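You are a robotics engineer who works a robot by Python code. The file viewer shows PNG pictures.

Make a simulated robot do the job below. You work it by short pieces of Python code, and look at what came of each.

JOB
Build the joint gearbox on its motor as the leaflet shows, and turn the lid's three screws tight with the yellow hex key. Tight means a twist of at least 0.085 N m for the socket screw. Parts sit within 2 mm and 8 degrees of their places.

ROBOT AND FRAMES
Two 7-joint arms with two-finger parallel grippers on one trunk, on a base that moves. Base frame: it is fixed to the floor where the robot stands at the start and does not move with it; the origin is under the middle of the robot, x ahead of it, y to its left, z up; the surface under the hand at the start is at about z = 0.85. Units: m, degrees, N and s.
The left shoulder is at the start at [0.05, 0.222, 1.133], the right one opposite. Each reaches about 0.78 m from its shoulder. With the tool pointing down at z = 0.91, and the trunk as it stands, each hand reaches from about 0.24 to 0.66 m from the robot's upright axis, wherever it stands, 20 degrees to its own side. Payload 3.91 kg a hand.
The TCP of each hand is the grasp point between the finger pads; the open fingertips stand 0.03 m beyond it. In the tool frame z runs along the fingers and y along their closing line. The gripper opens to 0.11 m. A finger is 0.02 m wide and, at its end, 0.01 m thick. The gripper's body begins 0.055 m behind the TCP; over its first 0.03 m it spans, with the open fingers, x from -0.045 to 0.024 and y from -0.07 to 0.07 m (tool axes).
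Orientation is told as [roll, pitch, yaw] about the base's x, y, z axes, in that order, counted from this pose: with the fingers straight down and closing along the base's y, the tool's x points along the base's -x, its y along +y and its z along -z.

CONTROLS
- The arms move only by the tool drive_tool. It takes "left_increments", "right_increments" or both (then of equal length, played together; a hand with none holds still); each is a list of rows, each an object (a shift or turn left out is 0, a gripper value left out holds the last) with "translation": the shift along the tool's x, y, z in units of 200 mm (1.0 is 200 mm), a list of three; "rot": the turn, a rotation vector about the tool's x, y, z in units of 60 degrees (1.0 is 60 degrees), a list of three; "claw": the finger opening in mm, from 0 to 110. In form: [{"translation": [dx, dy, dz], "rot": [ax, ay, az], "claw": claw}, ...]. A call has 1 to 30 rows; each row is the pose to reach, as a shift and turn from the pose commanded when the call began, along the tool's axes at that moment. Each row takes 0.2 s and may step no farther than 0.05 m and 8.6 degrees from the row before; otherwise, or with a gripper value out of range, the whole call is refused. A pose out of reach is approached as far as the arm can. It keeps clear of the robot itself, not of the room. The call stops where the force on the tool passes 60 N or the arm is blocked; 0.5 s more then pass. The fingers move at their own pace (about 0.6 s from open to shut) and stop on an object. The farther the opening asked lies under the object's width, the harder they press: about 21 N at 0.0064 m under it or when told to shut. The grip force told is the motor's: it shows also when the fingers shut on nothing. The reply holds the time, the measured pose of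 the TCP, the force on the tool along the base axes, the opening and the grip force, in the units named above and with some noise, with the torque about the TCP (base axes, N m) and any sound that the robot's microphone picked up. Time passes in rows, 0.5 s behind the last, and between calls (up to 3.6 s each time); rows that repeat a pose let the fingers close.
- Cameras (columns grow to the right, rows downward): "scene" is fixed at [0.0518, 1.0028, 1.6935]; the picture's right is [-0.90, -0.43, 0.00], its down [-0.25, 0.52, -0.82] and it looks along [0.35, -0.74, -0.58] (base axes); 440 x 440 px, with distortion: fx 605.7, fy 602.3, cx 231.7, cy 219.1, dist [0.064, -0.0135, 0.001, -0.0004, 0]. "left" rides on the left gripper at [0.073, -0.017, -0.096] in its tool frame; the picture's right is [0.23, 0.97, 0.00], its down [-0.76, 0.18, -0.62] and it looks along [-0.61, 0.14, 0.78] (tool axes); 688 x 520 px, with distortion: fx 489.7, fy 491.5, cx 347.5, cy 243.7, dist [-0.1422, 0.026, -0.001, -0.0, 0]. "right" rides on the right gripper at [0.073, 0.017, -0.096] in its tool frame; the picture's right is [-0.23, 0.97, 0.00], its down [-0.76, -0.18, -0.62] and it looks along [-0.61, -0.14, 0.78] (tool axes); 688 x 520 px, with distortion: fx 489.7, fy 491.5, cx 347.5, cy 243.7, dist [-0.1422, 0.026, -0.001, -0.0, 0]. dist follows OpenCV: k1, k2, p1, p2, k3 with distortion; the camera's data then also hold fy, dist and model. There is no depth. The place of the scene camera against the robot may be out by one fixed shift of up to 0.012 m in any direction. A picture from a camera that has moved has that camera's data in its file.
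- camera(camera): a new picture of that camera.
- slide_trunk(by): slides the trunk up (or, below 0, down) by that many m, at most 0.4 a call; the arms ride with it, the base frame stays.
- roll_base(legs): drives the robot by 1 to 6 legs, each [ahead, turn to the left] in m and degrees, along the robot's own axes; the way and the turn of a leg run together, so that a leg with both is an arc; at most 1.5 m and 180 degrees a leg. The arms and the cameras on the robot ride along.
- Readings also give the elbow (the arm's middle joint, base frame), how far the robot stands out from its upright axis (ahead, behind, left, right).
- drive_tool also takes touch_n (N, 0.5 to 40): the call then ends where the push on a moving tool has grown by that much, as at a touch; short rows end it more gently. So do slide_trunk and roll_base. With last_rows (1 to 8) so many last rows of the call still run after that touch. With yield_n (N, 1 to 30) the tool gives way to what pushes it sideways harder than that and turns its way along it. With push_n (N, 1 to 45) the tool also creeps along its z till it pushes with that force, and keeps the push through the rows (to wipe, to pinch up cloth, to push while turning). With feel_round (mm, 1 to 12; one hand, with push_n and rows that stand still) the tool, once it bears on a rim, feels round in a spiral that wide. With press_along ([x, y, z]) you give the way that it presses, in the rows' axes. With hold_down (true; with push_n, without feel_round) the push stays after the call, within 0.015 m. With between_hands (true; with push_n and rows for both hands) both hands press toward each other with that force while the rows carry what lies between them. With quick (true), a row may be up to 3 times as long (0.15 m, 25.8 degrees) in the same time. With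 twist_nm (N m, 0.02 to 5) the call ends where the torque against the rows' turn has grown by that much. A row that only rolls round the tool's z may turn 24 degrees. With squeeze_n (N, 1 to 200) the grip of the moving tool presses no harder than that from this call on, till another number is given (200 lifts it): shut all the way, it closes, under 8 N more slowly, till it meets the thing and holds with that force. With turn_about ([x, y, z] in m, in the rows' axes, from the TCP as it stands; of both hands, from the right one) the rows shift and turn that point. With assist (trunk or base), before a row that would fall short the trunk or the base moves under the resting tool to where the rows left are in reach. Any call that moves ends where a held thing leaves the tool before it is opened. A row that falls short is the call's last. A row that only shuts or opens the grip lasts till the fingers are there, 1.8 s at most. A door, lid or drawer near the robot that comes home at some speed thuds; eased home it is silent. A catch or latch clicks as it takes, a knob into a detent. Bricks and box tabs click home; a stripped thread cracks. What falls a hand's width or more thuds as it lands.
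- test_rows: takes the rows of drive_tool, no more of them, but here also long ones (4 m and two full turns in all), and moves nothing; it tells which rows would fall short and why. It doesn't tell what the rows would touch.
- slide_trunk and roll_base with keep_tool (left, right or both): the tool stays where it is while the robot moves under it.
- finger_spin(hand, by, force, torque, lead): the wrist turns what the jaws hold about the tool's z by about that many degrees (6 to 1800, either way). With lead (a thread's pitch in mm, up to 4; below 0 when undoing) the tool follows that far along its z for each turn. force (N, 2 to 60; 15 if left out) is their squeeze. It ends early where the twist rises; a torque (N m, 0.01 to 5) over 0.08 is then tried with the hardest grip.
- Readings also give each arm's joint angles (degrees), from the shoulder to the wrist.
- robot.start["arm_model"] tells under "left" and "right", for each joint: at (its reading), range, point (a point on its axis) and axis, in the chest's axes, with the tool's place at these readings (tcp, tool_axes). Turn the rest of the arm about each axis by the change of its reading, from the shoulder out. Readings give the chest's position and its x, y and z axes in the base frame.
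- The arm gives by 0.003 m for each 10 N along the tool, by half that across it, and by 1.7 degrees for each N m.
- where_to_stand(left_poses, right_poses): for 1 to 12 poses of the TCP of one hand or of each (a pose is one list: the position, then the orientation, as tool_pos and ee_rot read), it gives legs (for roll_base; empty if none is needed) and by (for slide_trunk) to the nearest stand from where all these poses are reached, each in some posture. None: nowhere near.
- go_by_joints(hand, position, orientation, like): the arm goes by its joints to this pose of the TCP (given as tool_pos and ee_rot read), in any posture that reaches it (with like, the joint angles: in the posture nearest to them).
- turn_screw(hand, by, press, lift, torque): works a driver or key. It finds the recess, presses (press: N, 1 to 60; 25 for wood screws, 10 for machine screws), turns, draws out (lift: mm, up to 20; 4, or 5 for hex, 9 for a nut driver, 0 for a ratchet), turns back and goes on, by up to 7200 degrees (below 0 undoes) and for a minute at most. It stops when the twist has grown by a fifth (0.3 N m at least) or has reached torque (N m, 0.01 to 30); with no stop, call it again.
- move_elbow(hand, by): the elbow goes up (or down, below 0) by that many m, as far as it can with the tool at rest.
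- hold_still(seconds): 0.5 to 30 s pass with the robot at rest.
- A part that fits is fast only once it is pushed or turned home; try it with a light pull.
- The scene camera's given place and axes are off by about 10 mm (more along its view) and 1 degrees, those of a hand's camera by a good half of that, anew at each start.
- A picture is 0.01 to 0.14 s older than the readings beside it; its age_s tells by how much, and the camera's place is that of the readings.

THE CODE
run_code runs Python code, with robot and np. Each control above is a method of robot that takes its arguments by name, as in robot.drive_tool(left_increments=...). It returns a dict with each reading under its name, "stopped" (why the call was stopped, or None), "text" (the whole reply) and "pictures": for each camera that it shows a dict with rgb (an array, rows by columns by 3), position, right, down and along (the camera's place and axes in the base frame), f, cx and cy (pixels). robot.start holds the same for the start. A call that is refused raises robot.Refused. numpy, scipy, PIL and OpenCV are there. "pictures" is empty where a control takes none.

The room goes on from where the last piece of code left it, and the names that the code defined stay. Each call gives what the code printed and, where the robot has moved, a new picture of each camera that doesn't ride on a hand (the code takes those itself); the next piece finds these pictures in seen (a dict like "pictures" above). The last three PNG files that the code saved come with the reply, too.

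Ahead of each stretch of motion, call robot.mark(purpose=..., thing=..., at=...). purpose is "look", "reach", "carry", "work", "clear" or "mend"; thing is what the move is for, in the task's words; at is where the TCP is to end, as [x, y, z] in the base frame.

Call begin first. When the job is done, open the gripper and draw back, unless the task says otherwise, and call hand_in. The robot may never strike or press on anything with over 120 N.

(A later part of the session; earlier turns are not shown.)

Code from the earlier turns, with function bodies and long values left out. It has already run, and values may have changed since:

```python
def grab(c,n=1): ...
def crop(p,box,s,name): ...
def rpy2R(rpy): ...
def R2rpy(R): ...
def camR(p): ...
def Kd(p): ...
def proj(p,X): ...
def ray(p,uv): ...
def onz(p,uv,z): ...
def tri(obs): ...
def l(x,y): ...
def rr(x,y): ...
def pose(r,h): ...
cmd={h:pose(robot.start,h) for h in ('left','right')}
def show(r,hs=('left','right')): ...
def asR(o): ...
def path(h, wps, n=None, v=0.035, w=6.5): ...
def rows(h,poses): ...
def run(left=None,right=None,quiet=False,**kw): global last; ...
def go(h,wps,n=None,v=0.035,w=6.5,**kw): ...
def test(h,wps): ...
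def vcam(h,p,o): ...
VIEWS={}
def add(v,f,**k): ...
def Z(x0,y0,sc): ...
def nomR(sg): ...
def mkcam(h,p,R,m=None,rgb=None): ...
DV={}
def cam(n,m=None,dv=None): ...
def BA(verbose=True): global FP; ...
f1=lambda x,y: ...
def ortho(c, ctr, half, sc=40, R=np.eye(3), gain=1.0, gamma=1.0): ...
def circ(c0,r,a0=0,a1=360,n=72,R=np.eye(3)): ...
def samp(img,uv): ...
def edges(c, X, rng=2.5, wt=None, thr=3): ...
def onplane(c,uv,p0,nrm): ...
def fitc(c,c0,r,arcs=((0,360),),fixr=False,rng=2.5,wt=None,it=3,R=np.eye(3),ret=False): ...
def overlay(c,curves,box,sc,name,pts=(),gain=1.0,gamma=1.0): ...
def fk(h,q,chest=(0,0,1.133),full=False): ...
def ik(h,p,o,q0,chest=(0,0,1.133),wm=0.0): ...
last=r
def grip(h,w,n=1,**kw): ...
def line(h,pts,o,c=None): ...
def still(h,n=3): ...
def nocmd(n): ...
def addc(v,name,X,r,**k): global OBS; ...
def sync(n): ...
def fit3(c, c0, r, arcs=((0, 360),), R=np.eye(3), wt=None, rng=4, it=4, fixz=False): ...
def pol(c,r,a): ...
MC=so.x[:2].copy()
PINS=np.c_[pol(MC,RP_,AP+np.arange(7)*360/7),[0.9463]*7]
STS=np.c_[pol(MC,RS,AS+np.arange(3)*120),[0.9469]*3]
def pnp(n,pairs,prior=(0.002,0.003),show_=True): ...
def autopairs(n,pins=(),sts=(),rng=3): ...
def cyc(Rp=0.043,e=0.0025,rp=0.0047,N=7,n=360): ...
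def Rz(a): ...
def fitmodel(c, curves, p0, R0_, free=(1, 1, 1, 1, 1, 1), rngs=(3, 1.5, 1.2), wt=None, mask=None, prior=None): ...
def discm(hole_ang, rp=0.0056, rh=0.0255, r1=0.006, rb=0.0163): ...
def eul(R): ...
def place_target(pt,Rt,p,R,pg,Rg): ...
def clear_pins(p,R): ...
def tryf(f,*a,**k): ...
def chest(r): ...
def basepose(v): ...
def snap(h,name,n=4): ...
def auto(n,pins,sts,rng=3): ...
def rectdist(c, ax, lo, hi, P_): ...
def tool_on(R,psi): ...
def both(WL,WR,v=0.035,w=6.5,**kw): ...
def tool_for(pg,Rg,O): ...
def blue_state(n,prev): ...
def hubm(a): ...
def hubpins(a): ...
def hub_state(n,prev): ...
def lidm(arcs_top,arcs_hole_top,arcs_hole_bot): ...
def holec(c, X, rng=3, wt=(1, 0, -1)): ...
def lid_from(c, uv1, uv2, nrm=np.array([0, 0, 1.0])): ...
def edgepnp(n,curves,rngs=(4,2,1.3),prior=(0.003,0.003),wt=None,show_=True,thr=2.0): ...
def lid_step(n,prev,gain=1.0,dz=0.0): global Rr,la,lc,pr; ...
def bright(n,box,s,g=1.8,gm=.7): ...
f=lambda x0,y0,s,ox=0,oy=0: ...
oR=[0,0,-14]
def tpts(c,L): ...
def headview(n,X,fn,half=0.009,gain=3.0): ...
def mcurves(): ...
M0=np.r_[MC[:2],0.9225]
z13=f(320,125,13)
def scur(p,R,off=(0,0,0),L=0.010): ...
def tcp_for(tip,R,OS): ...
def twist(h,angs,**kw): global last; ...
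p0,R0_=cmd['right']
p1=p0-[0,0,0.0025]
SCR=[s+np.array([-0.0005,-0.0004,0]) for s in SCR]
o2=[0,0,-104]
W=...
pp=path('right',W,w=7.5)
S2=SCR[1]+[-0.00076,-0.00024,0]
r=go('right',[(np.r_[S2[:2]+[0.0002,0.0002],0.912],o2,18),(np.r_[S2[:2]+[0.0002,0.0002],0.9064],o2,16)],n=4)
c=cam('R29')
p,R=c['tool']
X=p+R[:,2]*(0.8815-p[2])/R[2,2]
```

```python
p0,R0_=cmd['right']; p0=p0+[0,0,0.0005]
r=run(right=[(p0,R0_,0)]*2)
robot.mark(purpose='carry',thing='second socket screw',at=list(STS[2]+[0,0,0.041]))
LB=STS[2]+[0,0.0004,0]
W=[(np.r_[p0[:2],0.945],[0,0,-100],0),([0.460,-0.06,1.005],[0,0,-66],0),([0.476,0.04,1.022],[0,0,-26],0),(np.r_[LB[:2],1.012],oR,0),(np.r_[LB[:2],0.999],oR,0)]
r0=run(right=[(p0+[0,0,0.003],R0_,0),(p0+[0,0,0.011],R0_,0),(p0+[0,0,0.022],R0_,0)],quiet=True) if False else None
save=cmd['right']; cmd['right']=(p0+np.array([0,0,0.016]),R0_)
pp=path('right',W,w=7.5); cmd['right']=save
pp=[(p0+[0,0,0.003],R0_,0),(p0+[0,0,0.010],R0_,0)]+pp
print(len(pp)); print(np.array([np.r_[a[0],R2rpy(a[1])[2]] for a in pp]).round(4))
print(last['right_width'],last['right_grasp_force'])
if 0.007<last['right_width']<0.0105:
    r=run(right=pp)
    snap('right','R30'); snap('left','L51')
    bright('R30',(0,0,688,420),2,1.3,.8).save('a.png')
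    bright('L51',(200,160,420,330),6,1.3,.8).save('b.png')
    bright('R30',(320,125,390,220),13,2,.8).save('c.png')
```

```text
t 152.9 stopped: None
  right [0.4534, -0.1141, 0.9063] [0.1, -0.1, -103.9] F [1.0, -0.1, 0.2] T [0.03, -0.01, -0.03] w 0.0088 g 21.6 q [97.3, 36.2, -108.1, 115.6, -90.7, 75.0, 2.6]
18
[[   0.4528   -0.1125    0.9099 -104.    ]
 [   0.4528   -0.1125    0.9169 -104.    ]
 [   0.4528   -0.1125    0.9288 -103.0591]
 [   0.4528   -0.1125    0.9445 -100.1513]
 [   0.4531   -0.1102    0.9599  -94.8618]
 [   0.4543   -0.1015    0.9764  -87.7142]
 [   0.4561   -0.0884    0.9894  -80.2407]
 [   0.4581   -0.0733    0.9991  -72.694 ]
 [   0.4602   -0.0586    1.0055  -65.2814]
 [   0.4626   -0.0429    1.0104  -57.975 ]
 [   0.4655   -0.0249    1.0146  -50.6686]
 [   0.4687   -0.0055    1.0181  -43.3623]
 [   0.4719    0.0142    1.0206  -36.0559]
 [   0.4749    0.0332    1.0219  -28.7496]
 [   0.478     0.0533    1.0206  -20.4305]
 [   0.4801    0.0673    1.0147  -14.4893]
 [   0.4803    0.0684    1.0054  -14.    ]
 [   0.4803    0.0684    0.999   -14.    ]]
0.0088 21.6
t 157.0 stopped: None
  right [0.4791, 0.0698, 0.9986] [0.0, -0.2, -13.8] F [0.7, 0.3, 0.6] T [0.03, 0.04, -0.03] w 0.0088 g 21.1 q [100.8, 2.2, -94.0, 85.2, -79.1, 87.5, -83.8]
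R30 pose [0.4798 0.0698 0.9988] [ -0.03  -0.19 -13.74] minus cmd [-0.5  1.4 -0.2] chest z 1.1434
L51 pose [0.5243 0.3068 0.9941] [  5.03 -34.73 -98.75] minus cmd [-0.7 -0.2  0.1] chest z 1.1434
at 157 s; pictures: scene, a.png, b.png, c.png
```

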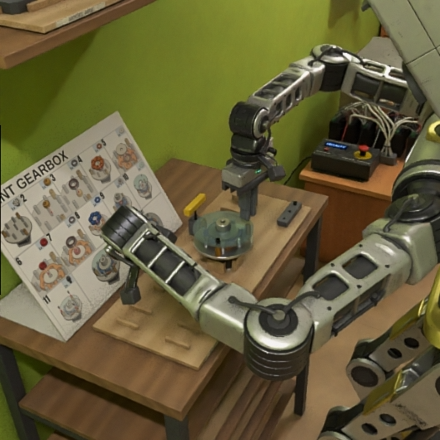

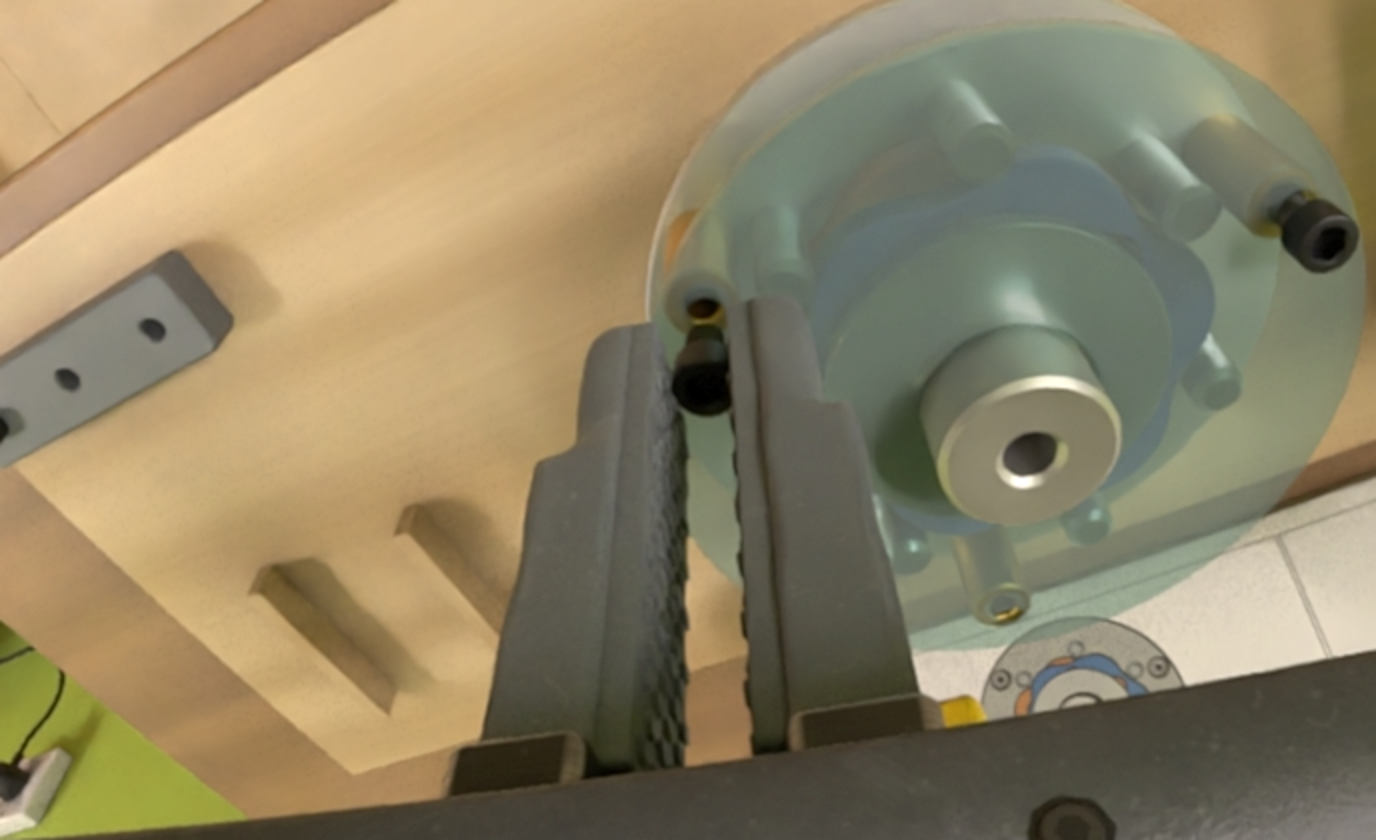

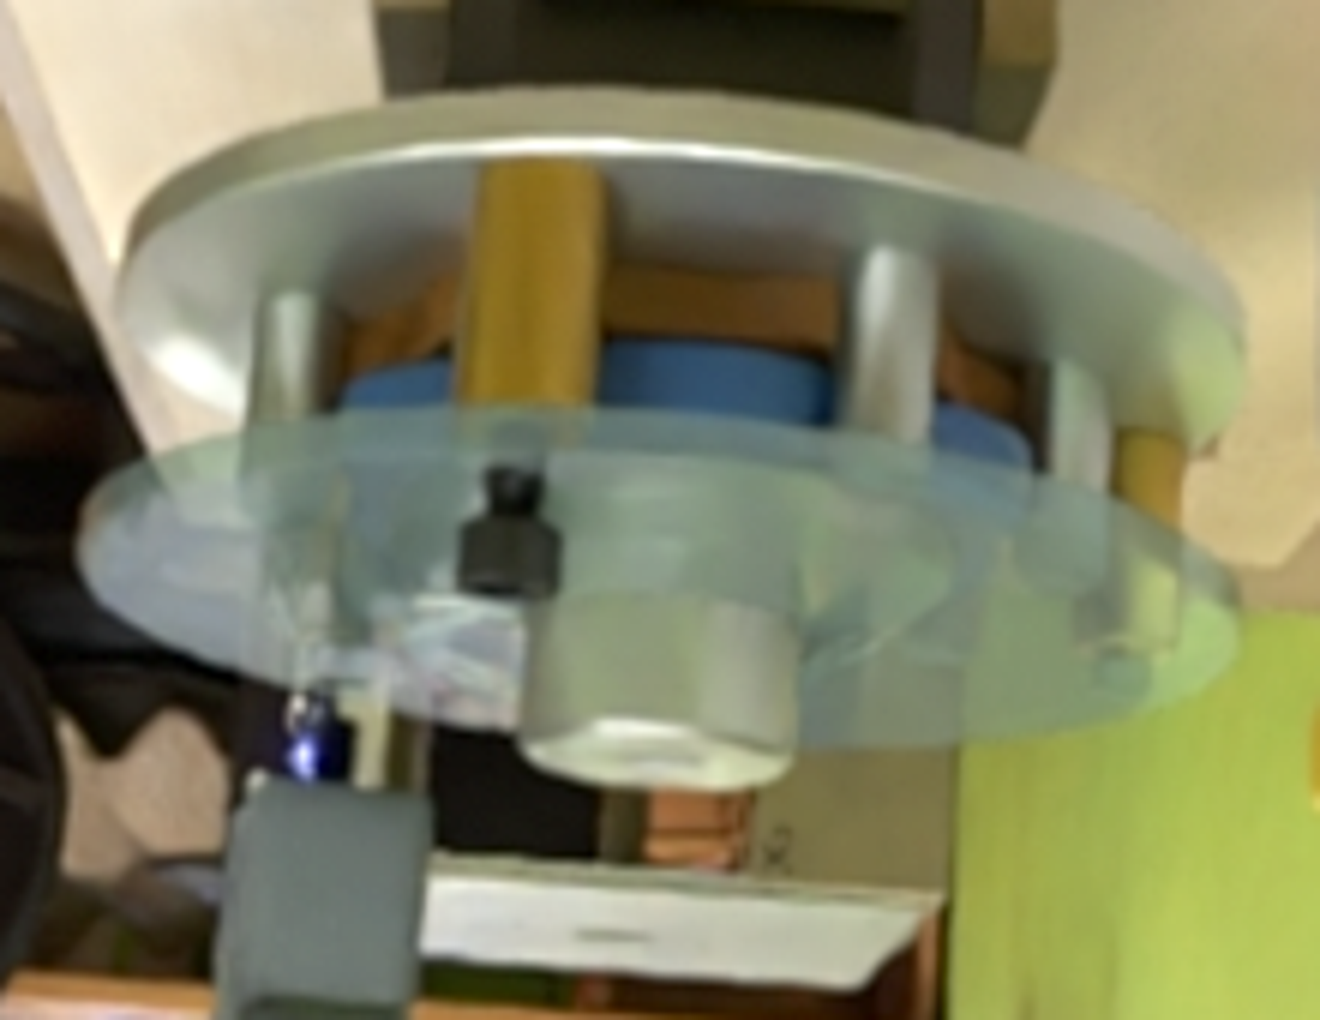

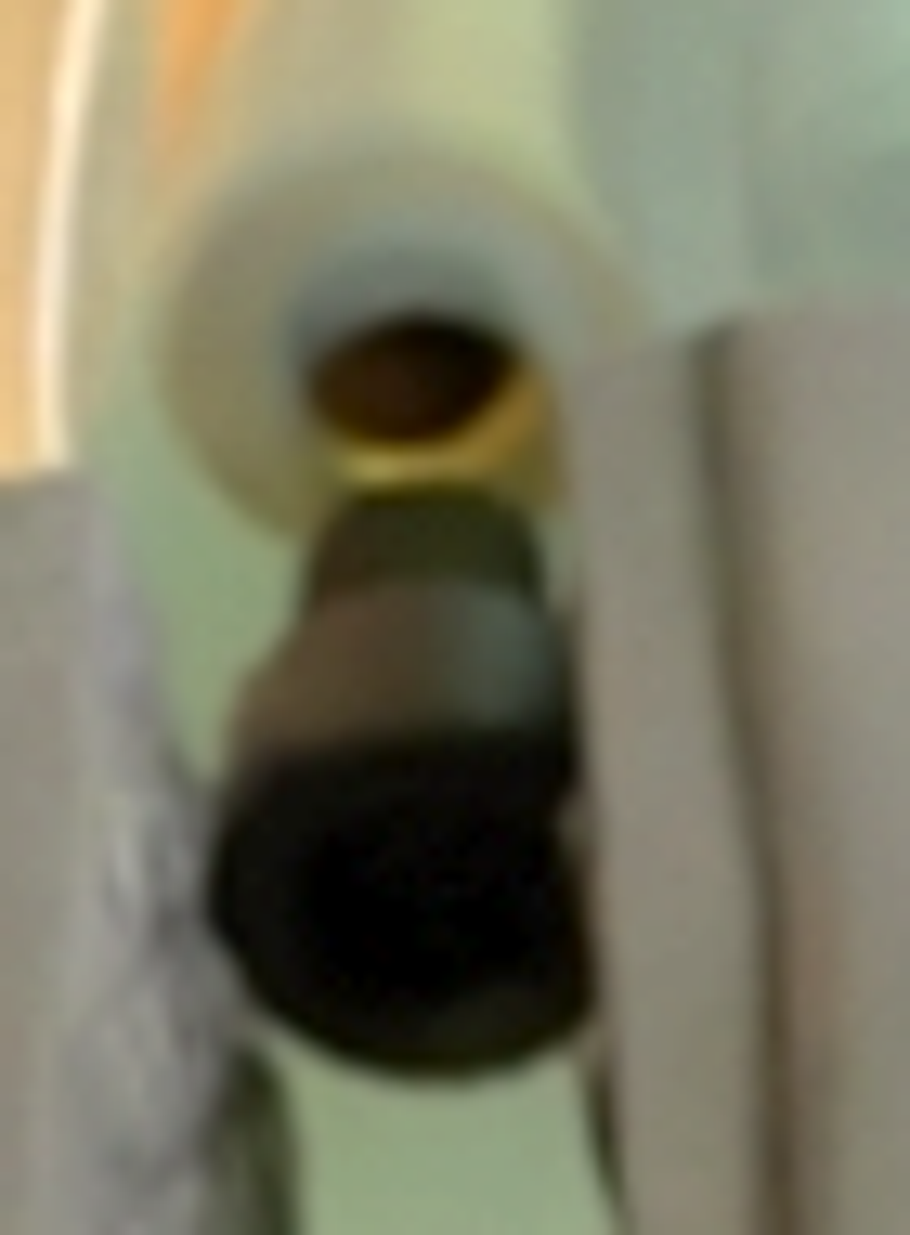

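```python
z2=f(0,0,2)
c=pnp('R30',[(STS[2],z13(402,350))]*3+[(PINS[3],z2(984,152)),(PINS[2],z2(1191,211)),(PINS[1],z2(1216,385)),(PINS[0],z2(1089,523)),(PINS[6],z2(908,552)),(STS[0],z2(1001,602))])
p,R=c['tool']
lb=onz(c,z13(437,433),0.9469+0.0043); print('lid hole B',(lb-STS[2])*1e3)
cur=[circ(STS[2],0.006,n=36),circ(STS[2],0.0028,n=24),circ(lb,0.0033,n=24)]+scur(p,R,(0,0,0))
overlay(c,cur,(320,125,390,220),13,'a.png',gain=2,gamma=.8)
overlay(c,[circ(s,0.006,n=30) for s in STS]+[circ(q,0.0042,n=24) for q in PINS]+[circ(np.r_[MC[:2],0.9672],0.015,n=60),circ(np.r_[MC[:2],0.9672],0.0043,n=30),circ(M0,0.0626,n=200)],(310,0,688,340),3.6,'b.png',gain=1.3)
OS=np.array([-0.0003,0,0.0405]); print((p+R@OS-STS[2])*1e3)
```

```text
R30 pnp [0.4792 0.0681 0.9982] [  0.8   -0.98 -13.72] res [-0.1 -0.4 -0.1 -0.4 -0.1 -0.4 -0.3  1.4 -0.6  0.4  0.7  0.   0.4  0.1  0.6  2.  -0.1 -2.6] rd-true [-0.1  1.7  0.4]
lid hole B [0.4544 0.6609 4.3   ]
[ 0.0144  0.4392 10.7661]
at 157 s; pictures: a.png, b.png
```

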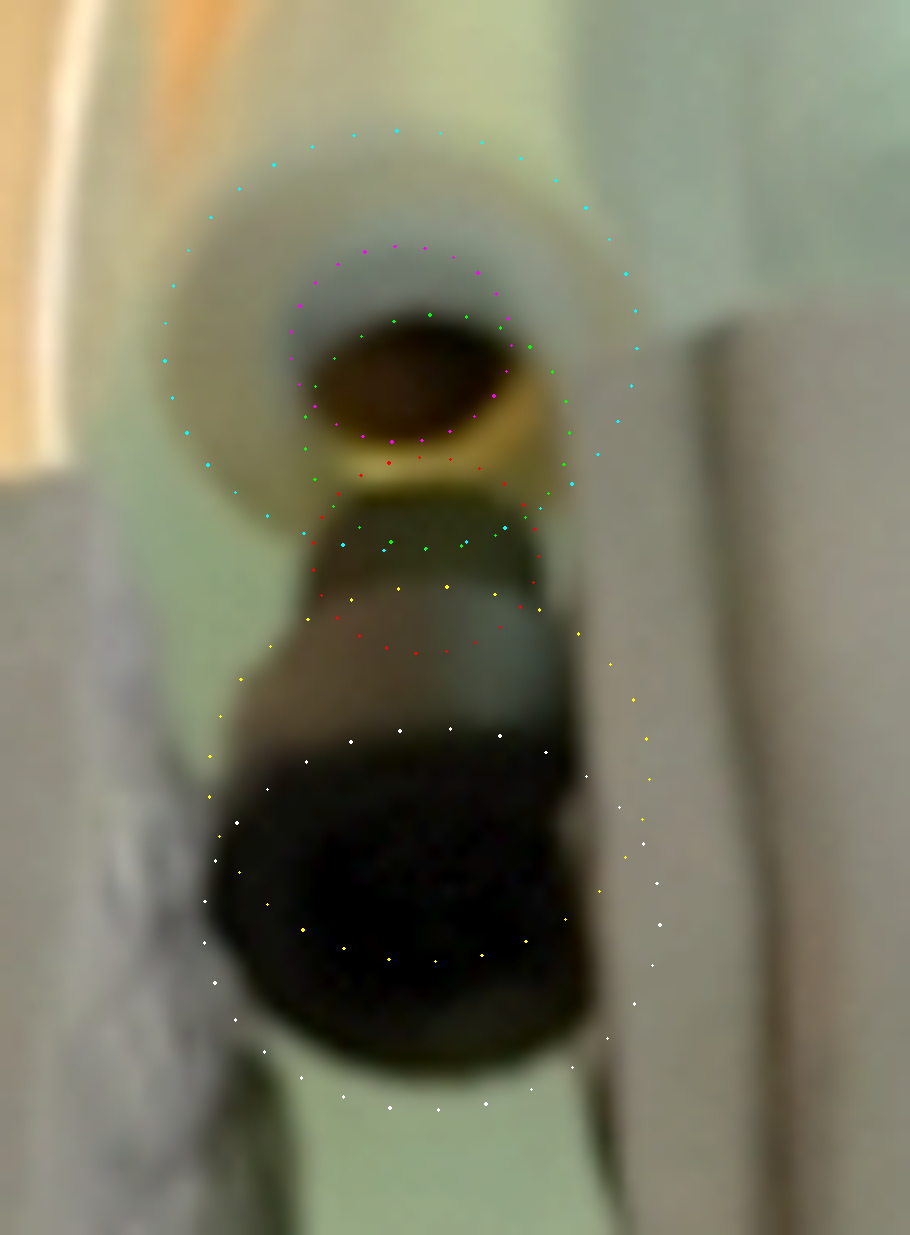

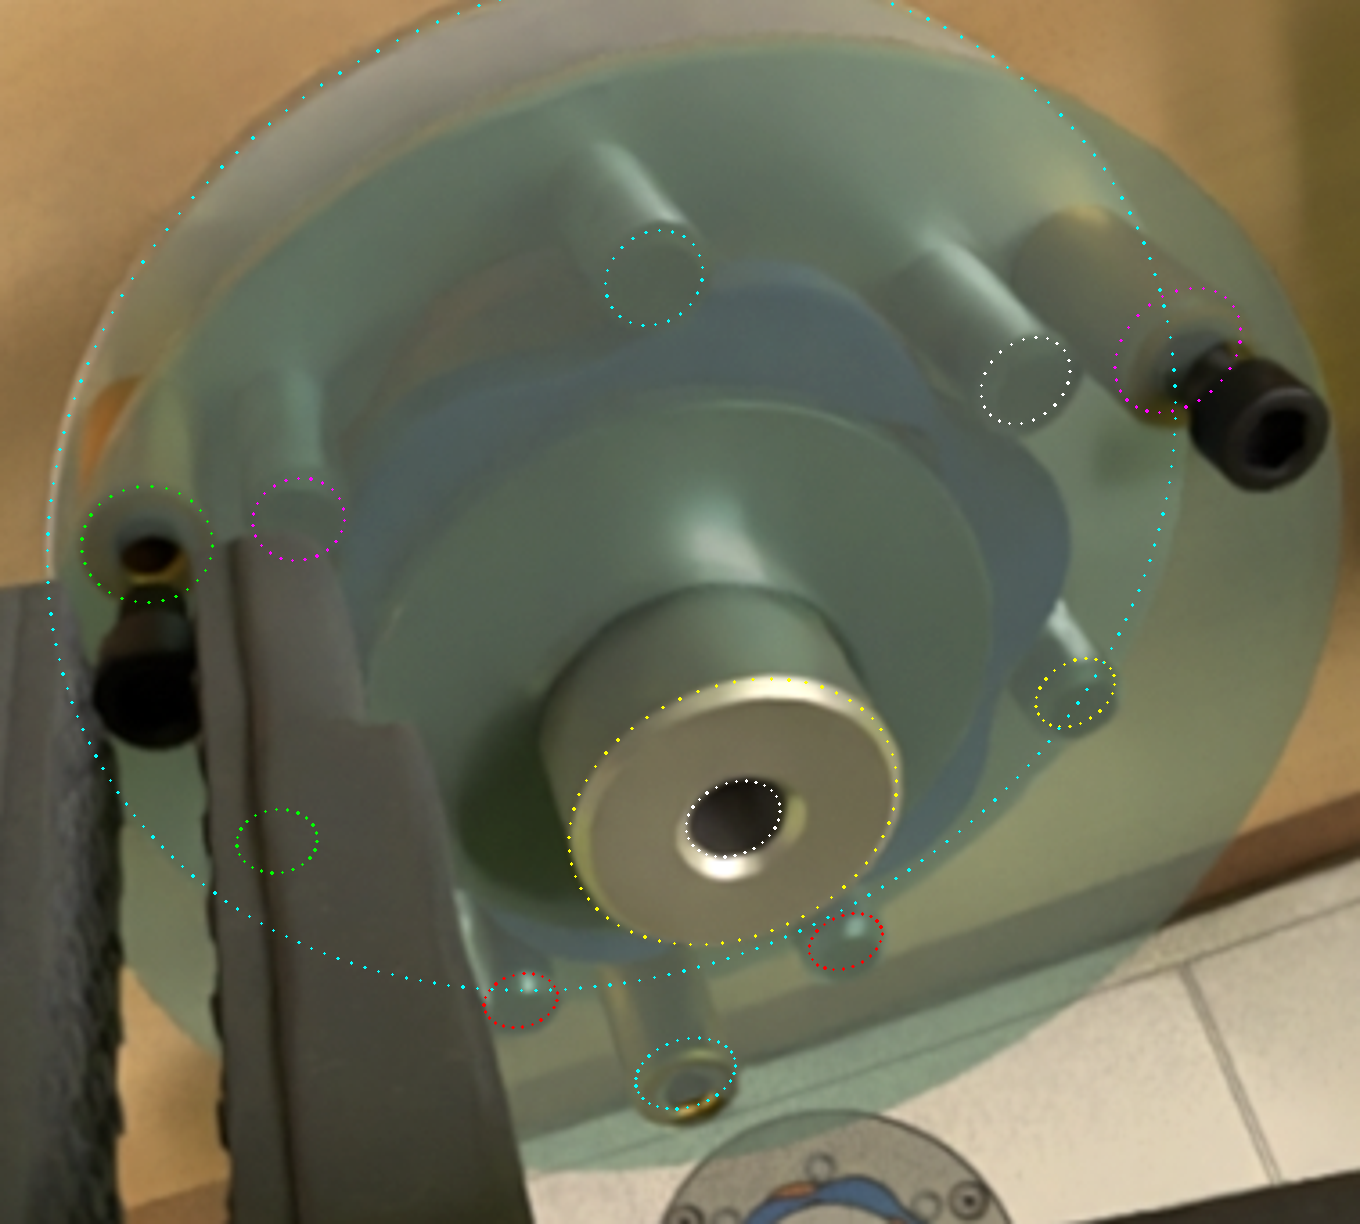

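```python
z36=f(310,0,3.6)
c=pnp('R30',[(STS[2],z13(402,350))]*3+[(STS[0],z36(689,1084)),(STS[1],z36(1183,360)),(PINS[3],z36(652,280)),(PINS[2],z36(1030,386)),(PINS[1],z36(1075,697)),(PINS[0],z36(845,945)),(PINS[6],z36(520,1003))],prior=(0.003,0.0012))
p,R=c['tool']; print('tip',(p+R@OS-STS[2])*1e3,'lid hole',(onz(c,z13(437,433),0.9469+0.0043)-STS[2])*1e3)
def fcur(p,R,w=0.0087):
    L=[[x,w/2+0.010,0.030] for x in np.linspace(-.010,.010,11)]+[[x,w/2+0.010,z] for x in (-.010,.010) for z in np.linspace(0.012,0.03,8)]
    return [p+np.array(L)@R.T]
DV['L51']=DV['L45']+np.r_[VIEWS['L45']['bp'][0]-VIEWS['L51']['bp'][0],0,0,0]
overlay(cam('L51'),[circ(s,0.006,n=30) for s in STS]+scur(p,R,(0,0,0))+fcur(p,R),(230,250,290,320),15,'a.png',gain=2,gamma=.7)
p1,R1=cam('R25')['tool']
overlay(cam('L45'),[circ(s,0.006,n=30) for s in STS]+scur(p1,R1,(-0.001,0,0))+fcur(p1,R1),(250,220,310,300),13,'b.png',gain=2,gamma=.7)
```

```text
R30 pnp [0.4796 0.0689 0.999 ] [ -0.01  -0.24 -13.76] res [-0.  -0.4 -0.  -0.4 -0.  -0.4 -0.4 -0.6 -0.9 -0.7  0.2  0.5 -1.   0.2  0.9  1.1  0.9  1.4  0.5  0.9] rd-true [-0.5  0.9 -0.4]
tip [-0.2152  0.7327 11.5818] lid hole [0.526  0.6944 4.3   ]
at 157 s; pictures: a.png, b.png
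```

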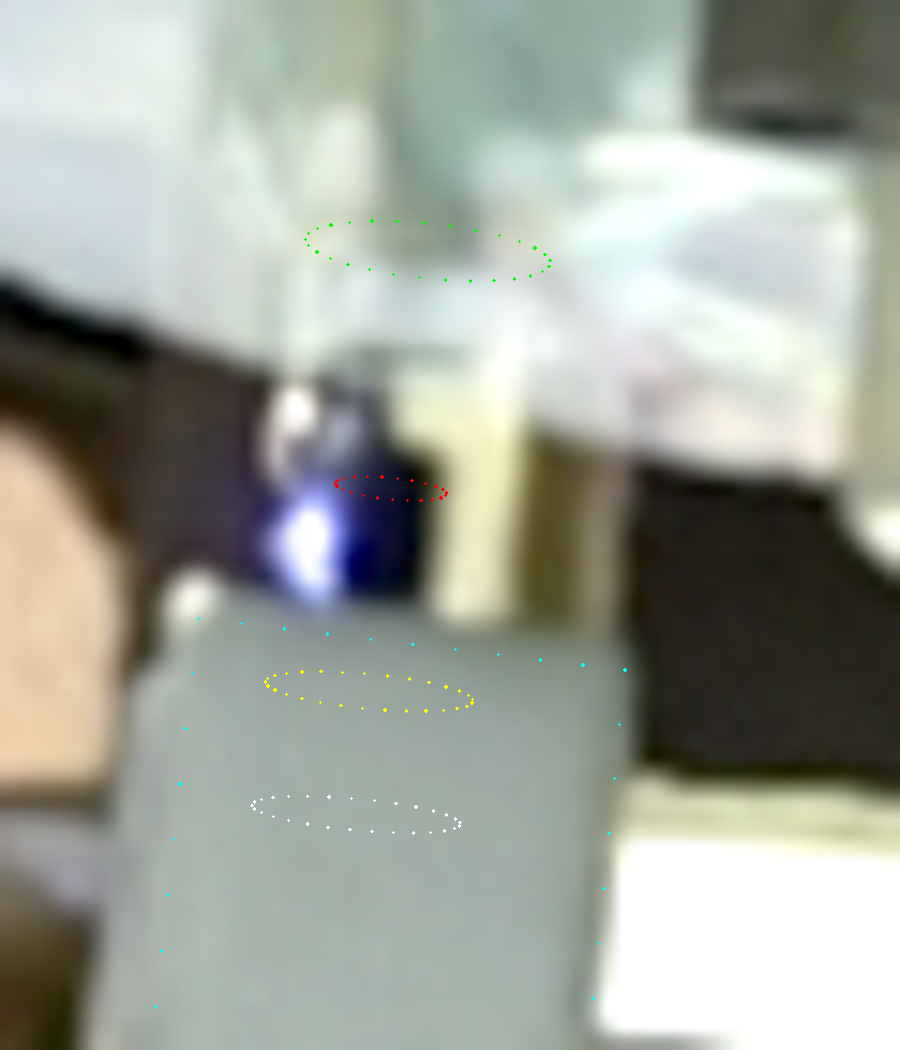

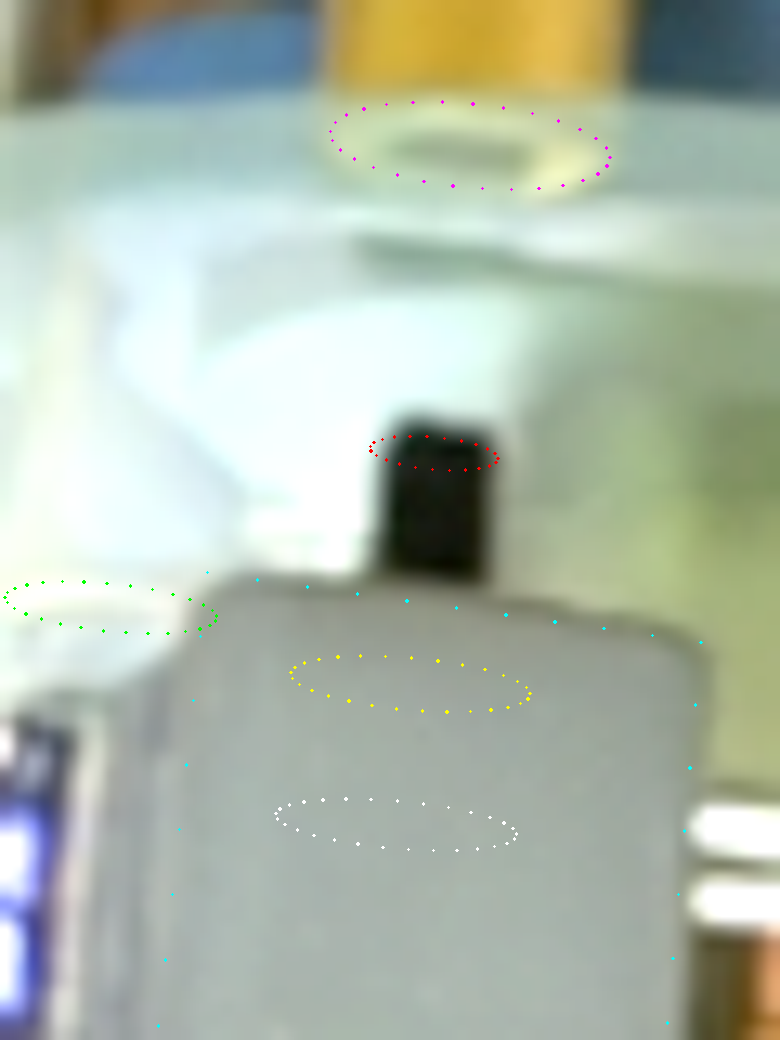

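```python
c=cam('R30'); p,R=c['tool']; cmd['right']=(p+np.array([0.0003,0,-0.0008]),R)
Rv=rpy2R(oR)
tg=[STS[2]+[0.0003,0.0005,0.008],STS[2]+[0.0003,0.0004,0.005],STS[2]+[0.0002,0.0002,0.002],STS[2]+[0.0001,0.0001,-0.0005],STS[2]+[0,0,-0.003],STS[2]+[0,0,-0.005]]
r=run(right=[(tcp_for(t,Rv,OS),Rv,0) for t in tg],touch_n=4)
snap('right','R31'); snap('left','L52')
bright('R31',(300,125,400,225),10,2,.8).save('a.png')
bright('L52',(230,250,290,320),15,2,.7).save('b.png')
```

```text
t 158.6 stopped: stopped in row 5 (right hand): the force on the tool changed by as much as was asked; the commanded pose now lies on the row's line, as far along as the tool got
  right [0.4791, 0.0678, 0.9894] [-0.1, 0.0, -13.9] F [0.3, 0.6, 0.1] T [-0.04, -0.03, -0.02] w 0.0088 g 21.1 q [99.9, 2.5, -94.7, 85.6, -79.8, 86.7, -83.5]
R31 pose [0.4802 0.0676 0.9885] [ -0.1    0.01 -13.92] minus cmd [ 1.1 -0.2 -0.9] chest z 1.1428
L52 pose [0.5243 0.3068 0.9939] [  5.02 -34.8  -98.75] minus cmd [-0.7 -0.2 -0.1] chest z 1.1428
at 159 s; pictures: scene, a.png, b.png
```

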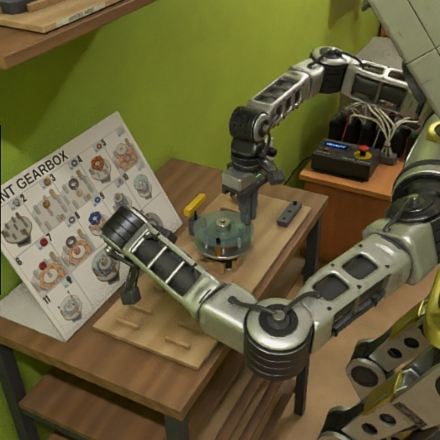

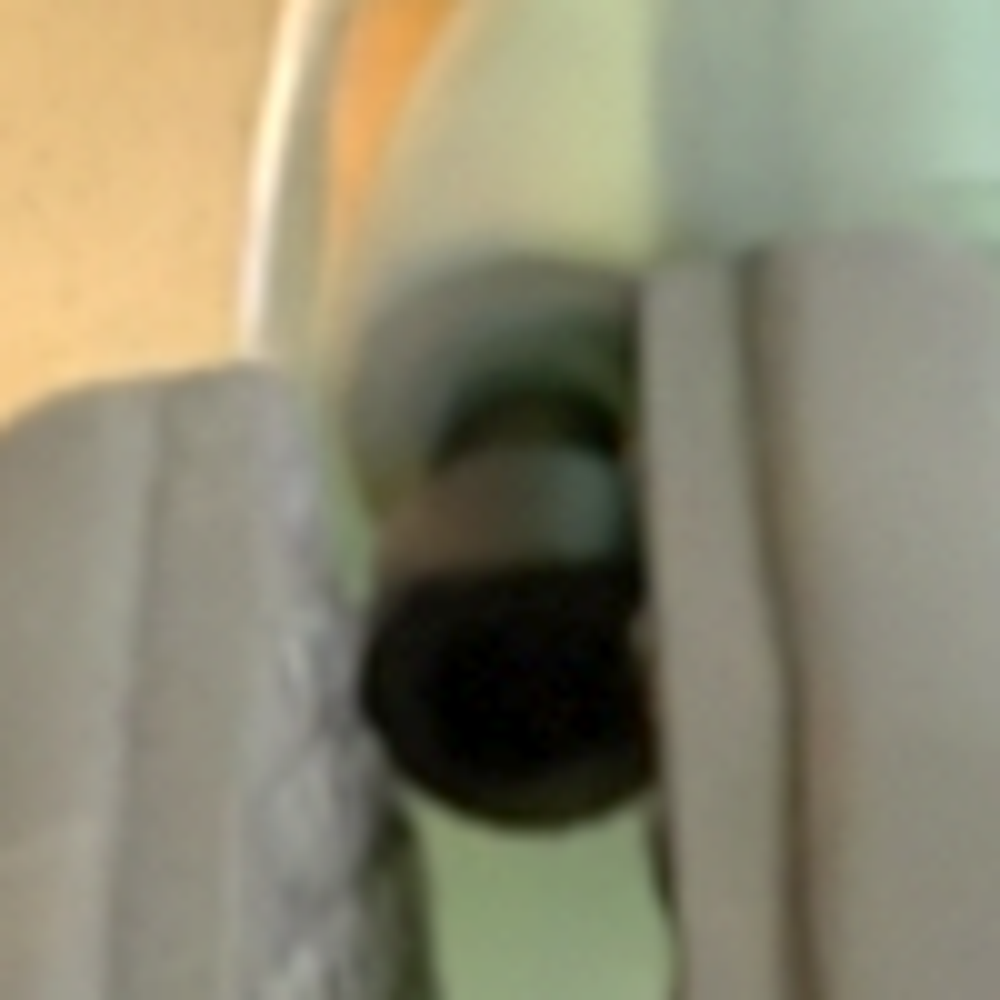

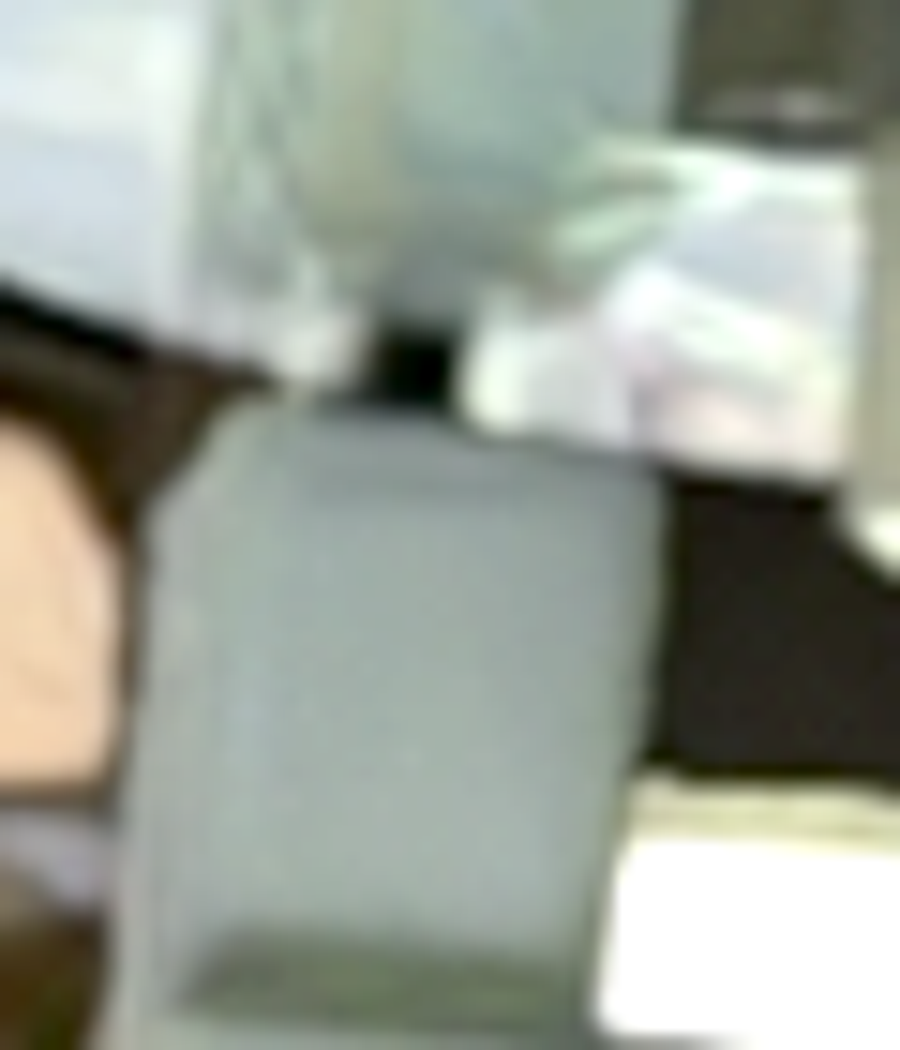

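```python
robot.mark(purpose='work',thing='second socket screw',at=list(cmd['right'][0]-[0,0,0.001]))
r=twist('right',[0,8,24,46,68,90,112,134,156,174,180],push_n=5,turn_about=[-0.0003,0,0.03])
snap('right','R32'); snap('left','L53')
bright('R32',(300,125,400,225),10,2,.8).save('a.png')
bright('L53',(230,250,290,320),15,2,.7).save('b.png')
```

```text
t 161.3 stopped: None
  right [0.478, 0.0678, 0.9885] [0.0, -0.4, 165.8] F [-3.0, 0.2, 4.6] T [-0.01, 0.12, 0.0] w 0.0087 g 20.8 q [107.8, 1.1, -104.2, 85.2, -70.2, 78.4, 94.0]
['stands out: [0.512, 0.293, 0.555, 0.293]', 'chest position: [0.0769, -0.0005, 1.1427]', 'chest axes: [[1.0, 0.0014, 0.0007], [-0.0014, 1.0, 0.0], [-0.0007, 0.0, 1.0]]']
R32 pose [0.4794 0.0686 0.9888] [  0.02  -0.39 165.82] minus cmd [1.4 0.8 0.3] chest z 1.1428
L53 pose [0.524  0.3069 0.994 ] [  5.05 -34.73 -98.76] minus cmd [-1.  -0.1  0. ] chest z 1.1428
at 161 s; pictures: scene, a.png, b.png
```

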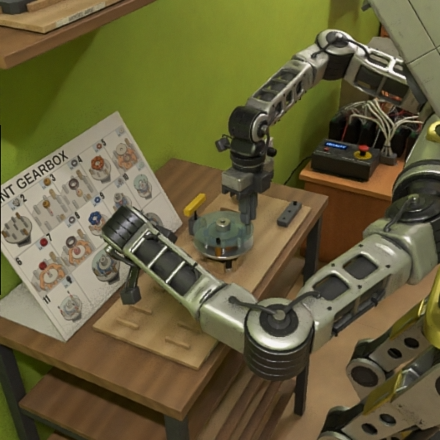

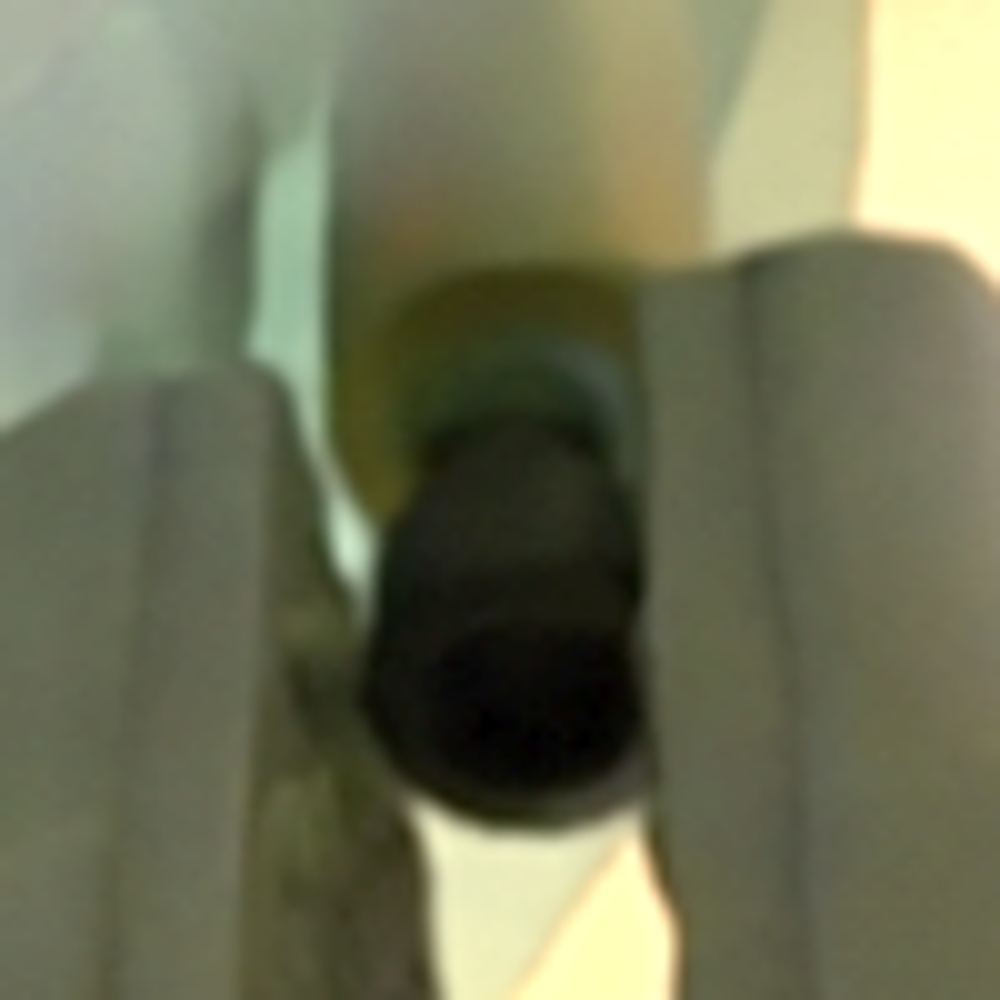

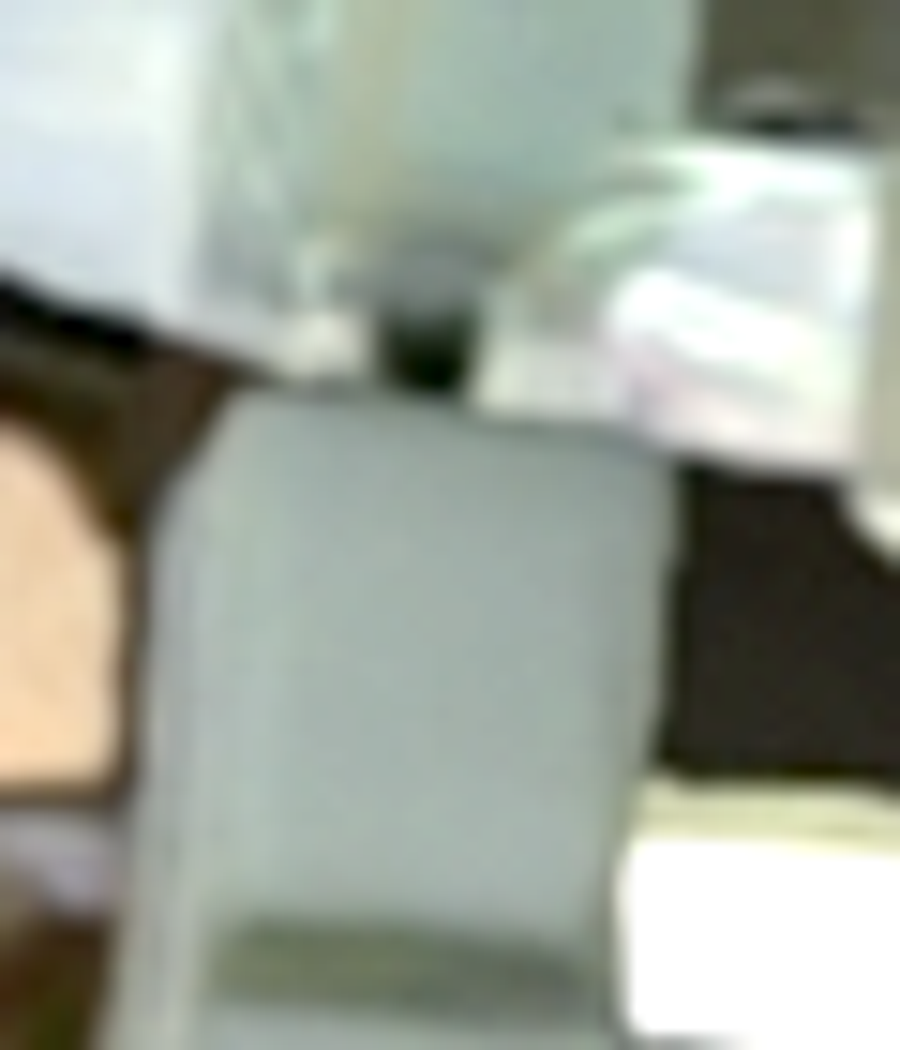

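```python
p0,R0_=cmd['right']; p1=p0+[-0.0006,0,0.0018]
robot.mark(purpose='clear',thing='second socket screw',at=list(p1+[0,0,0.02]))
r=run(right=[(p1,R0_,22)])
robot.mark(purpose='reach',thing='third socket screw',at=list(SCR[2]+[0,0,0.025]))
S3=SCR[2]+[-0.0003,-0.0003,0]
W=[(p1+[0,0,0.018],[0,0,170],24),([0.474,0.02,1.012],[0,0,188],24),([0.460,-0.10,0.99],[0,0,232],24),(S3+[0.001,0.001,0.062],[0,0,254],24),(S3+[0.001,0.001,0.040],o2,22)]
pp=path('right',W,w=7.5); print(len(pp))
r=robot.test_rows(right_increments=rows('right',pp)); print(r['text'])
if 'every row' in r['text']:
    r=run(right=pp)
    snap('right','R33')
    c=cam('R33'); p,R=c['tool']; X=p+R[:,2]*(0.8815-p[2])/R[2,2]; print(X)
    I=headview('R33',S3,'a.png')
    snap('left','L54'); bright('L54',(200,160,420,330),6,1.3,.8).save('c.png')
```

```text
t 161.9 stopped: None
  right [0.4808, 0.0668, 0.988] [0.0, -0.4, 165.7] F [0.1, 0.3, -0.2] T [-0.02, -0.02, -0.01] w 0.0218 g 0.1 q [107.8, 1.2, -104.3, 85.1, -70.3, 78.3, 93.9]
16
every row is in reach
t 165.5 stopped: None
  right [0.4576, -0.1457, 0.9184] [0.2, -0.1, -104.0] F [-0.3, 0.2, 0.0] T [-0.01, -0.03, 0.0] w 0.0228 g 0.0 q [98.3, 42.5, -107.3, 117.2, -90.0, 76.9, -2.1]
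R33 pose [ 0.4579 -0.1457  0.9173] [   0.24   -0.12 -103.97] minus cmd [ 4.4 -0.2 -4.2] chest z 1.1442
[ 0.458  -0.1458  0.8815]
L54 pose [0.5243 0.3068 0.9933] [  5.   -34.74 -98.77] minus cmd [-0.7 -0.2 -0.7] chest z 1.1442
at 166 s; pictures: scene, a.png, c.png
```

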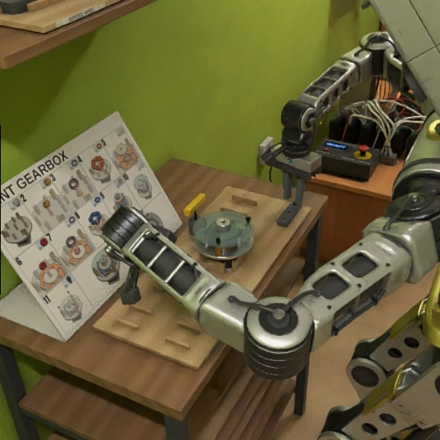

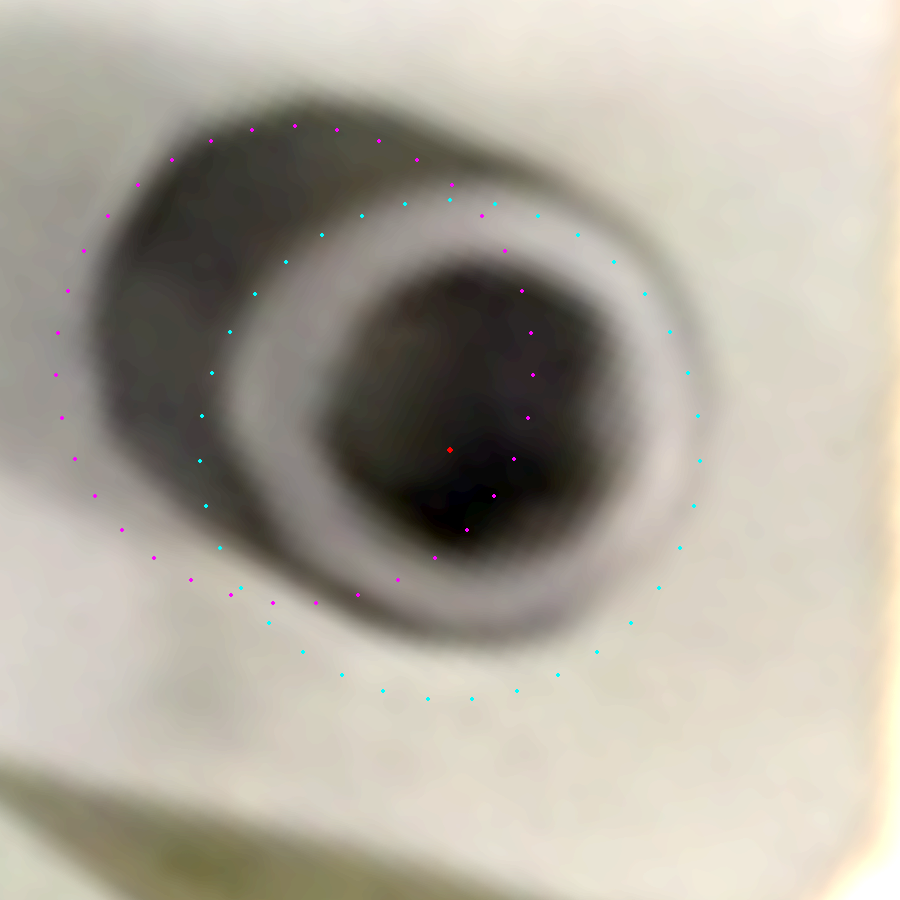

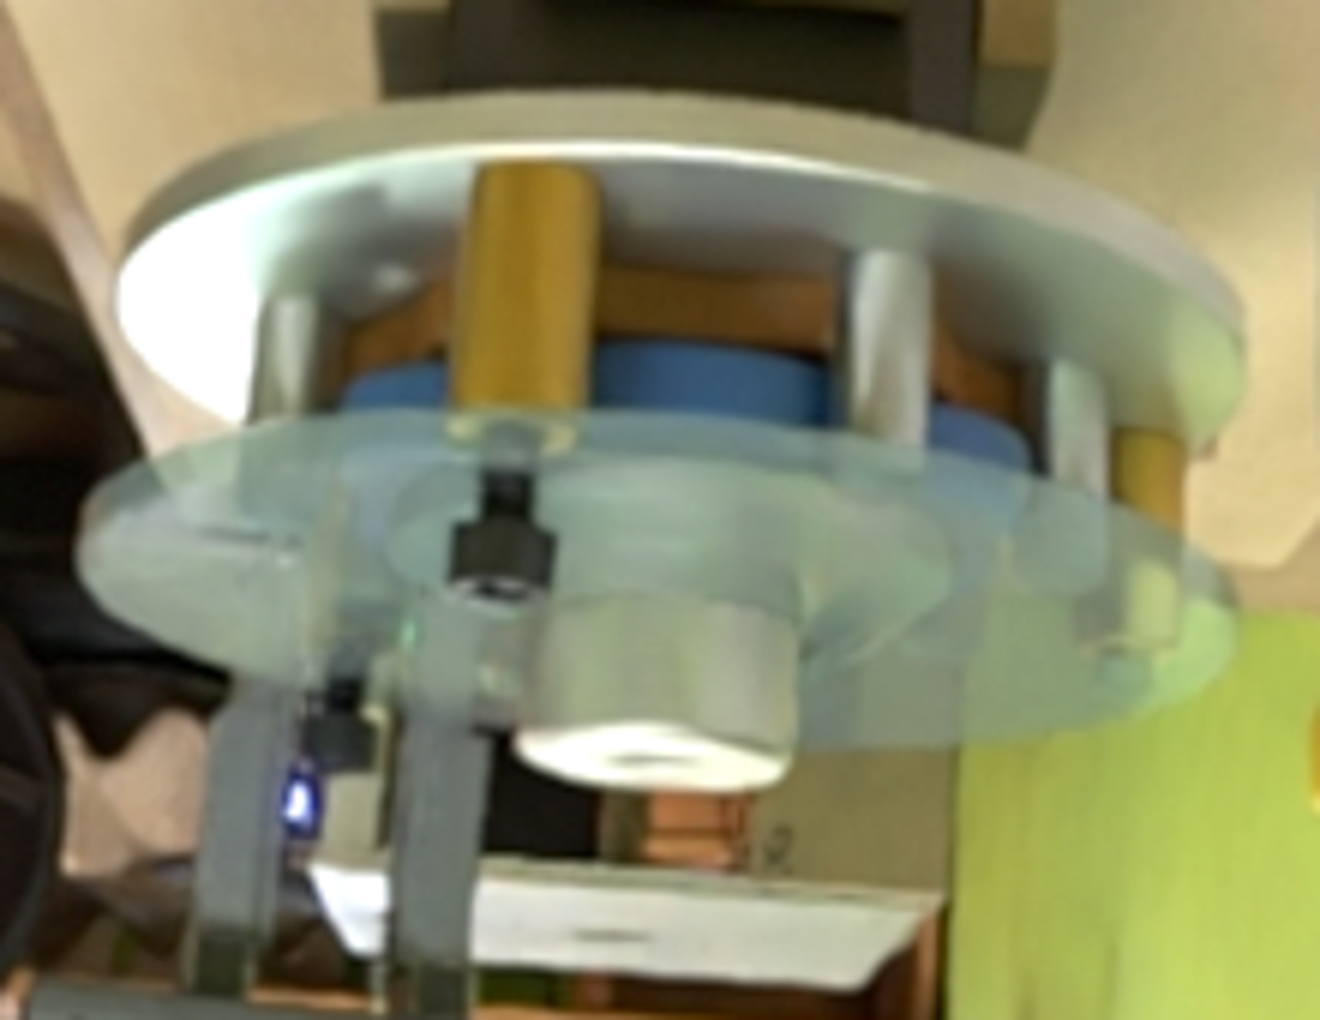

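```python
sync('R33')
S3b=S3+[0.0009,-0.0005,0]
r=go('right',[(np.r_[S3b[:2]+[-0.0005,0],0.913],o2,21),(np.r_[S3b[:2]+[-0.0005,0],0.9066],o2,17)],n=4)
snap('right','R34')
c=cam('R34'); p,R=c['tool']; X=p+R[:,2]*(0.8815-p[2])/R[2,2]
I=headview('R34',X,'a.png'); print(X)
```

```text
sync [ 4.3554 -0.152  -4.2481] [ 0.4579 -0.1457  0.9173] [   0.2421   -0.1232 -103.9731]
t 166.7 stopped: None
  right [0.4513, -0.1469, 0.9078] [0.2, -0.1, -104.0] F [0.4, -0.2, 0.3] T [-0.01, 0.0, 0.0] w 0.018 g 0.1 q [97.2, 42.8, -108.0, 118.0, -91.7, 76.0, -1.2]
R34 pose [ 0.452  -0.1466  0.9079] [   0.21   -0.06 -103.94] minus cmd [-0.9  0.4  1.3] chest z 1.1442
[ 0.4521 -0.1466  0.8815]
at 167 s; pictures: scene, a.png
```

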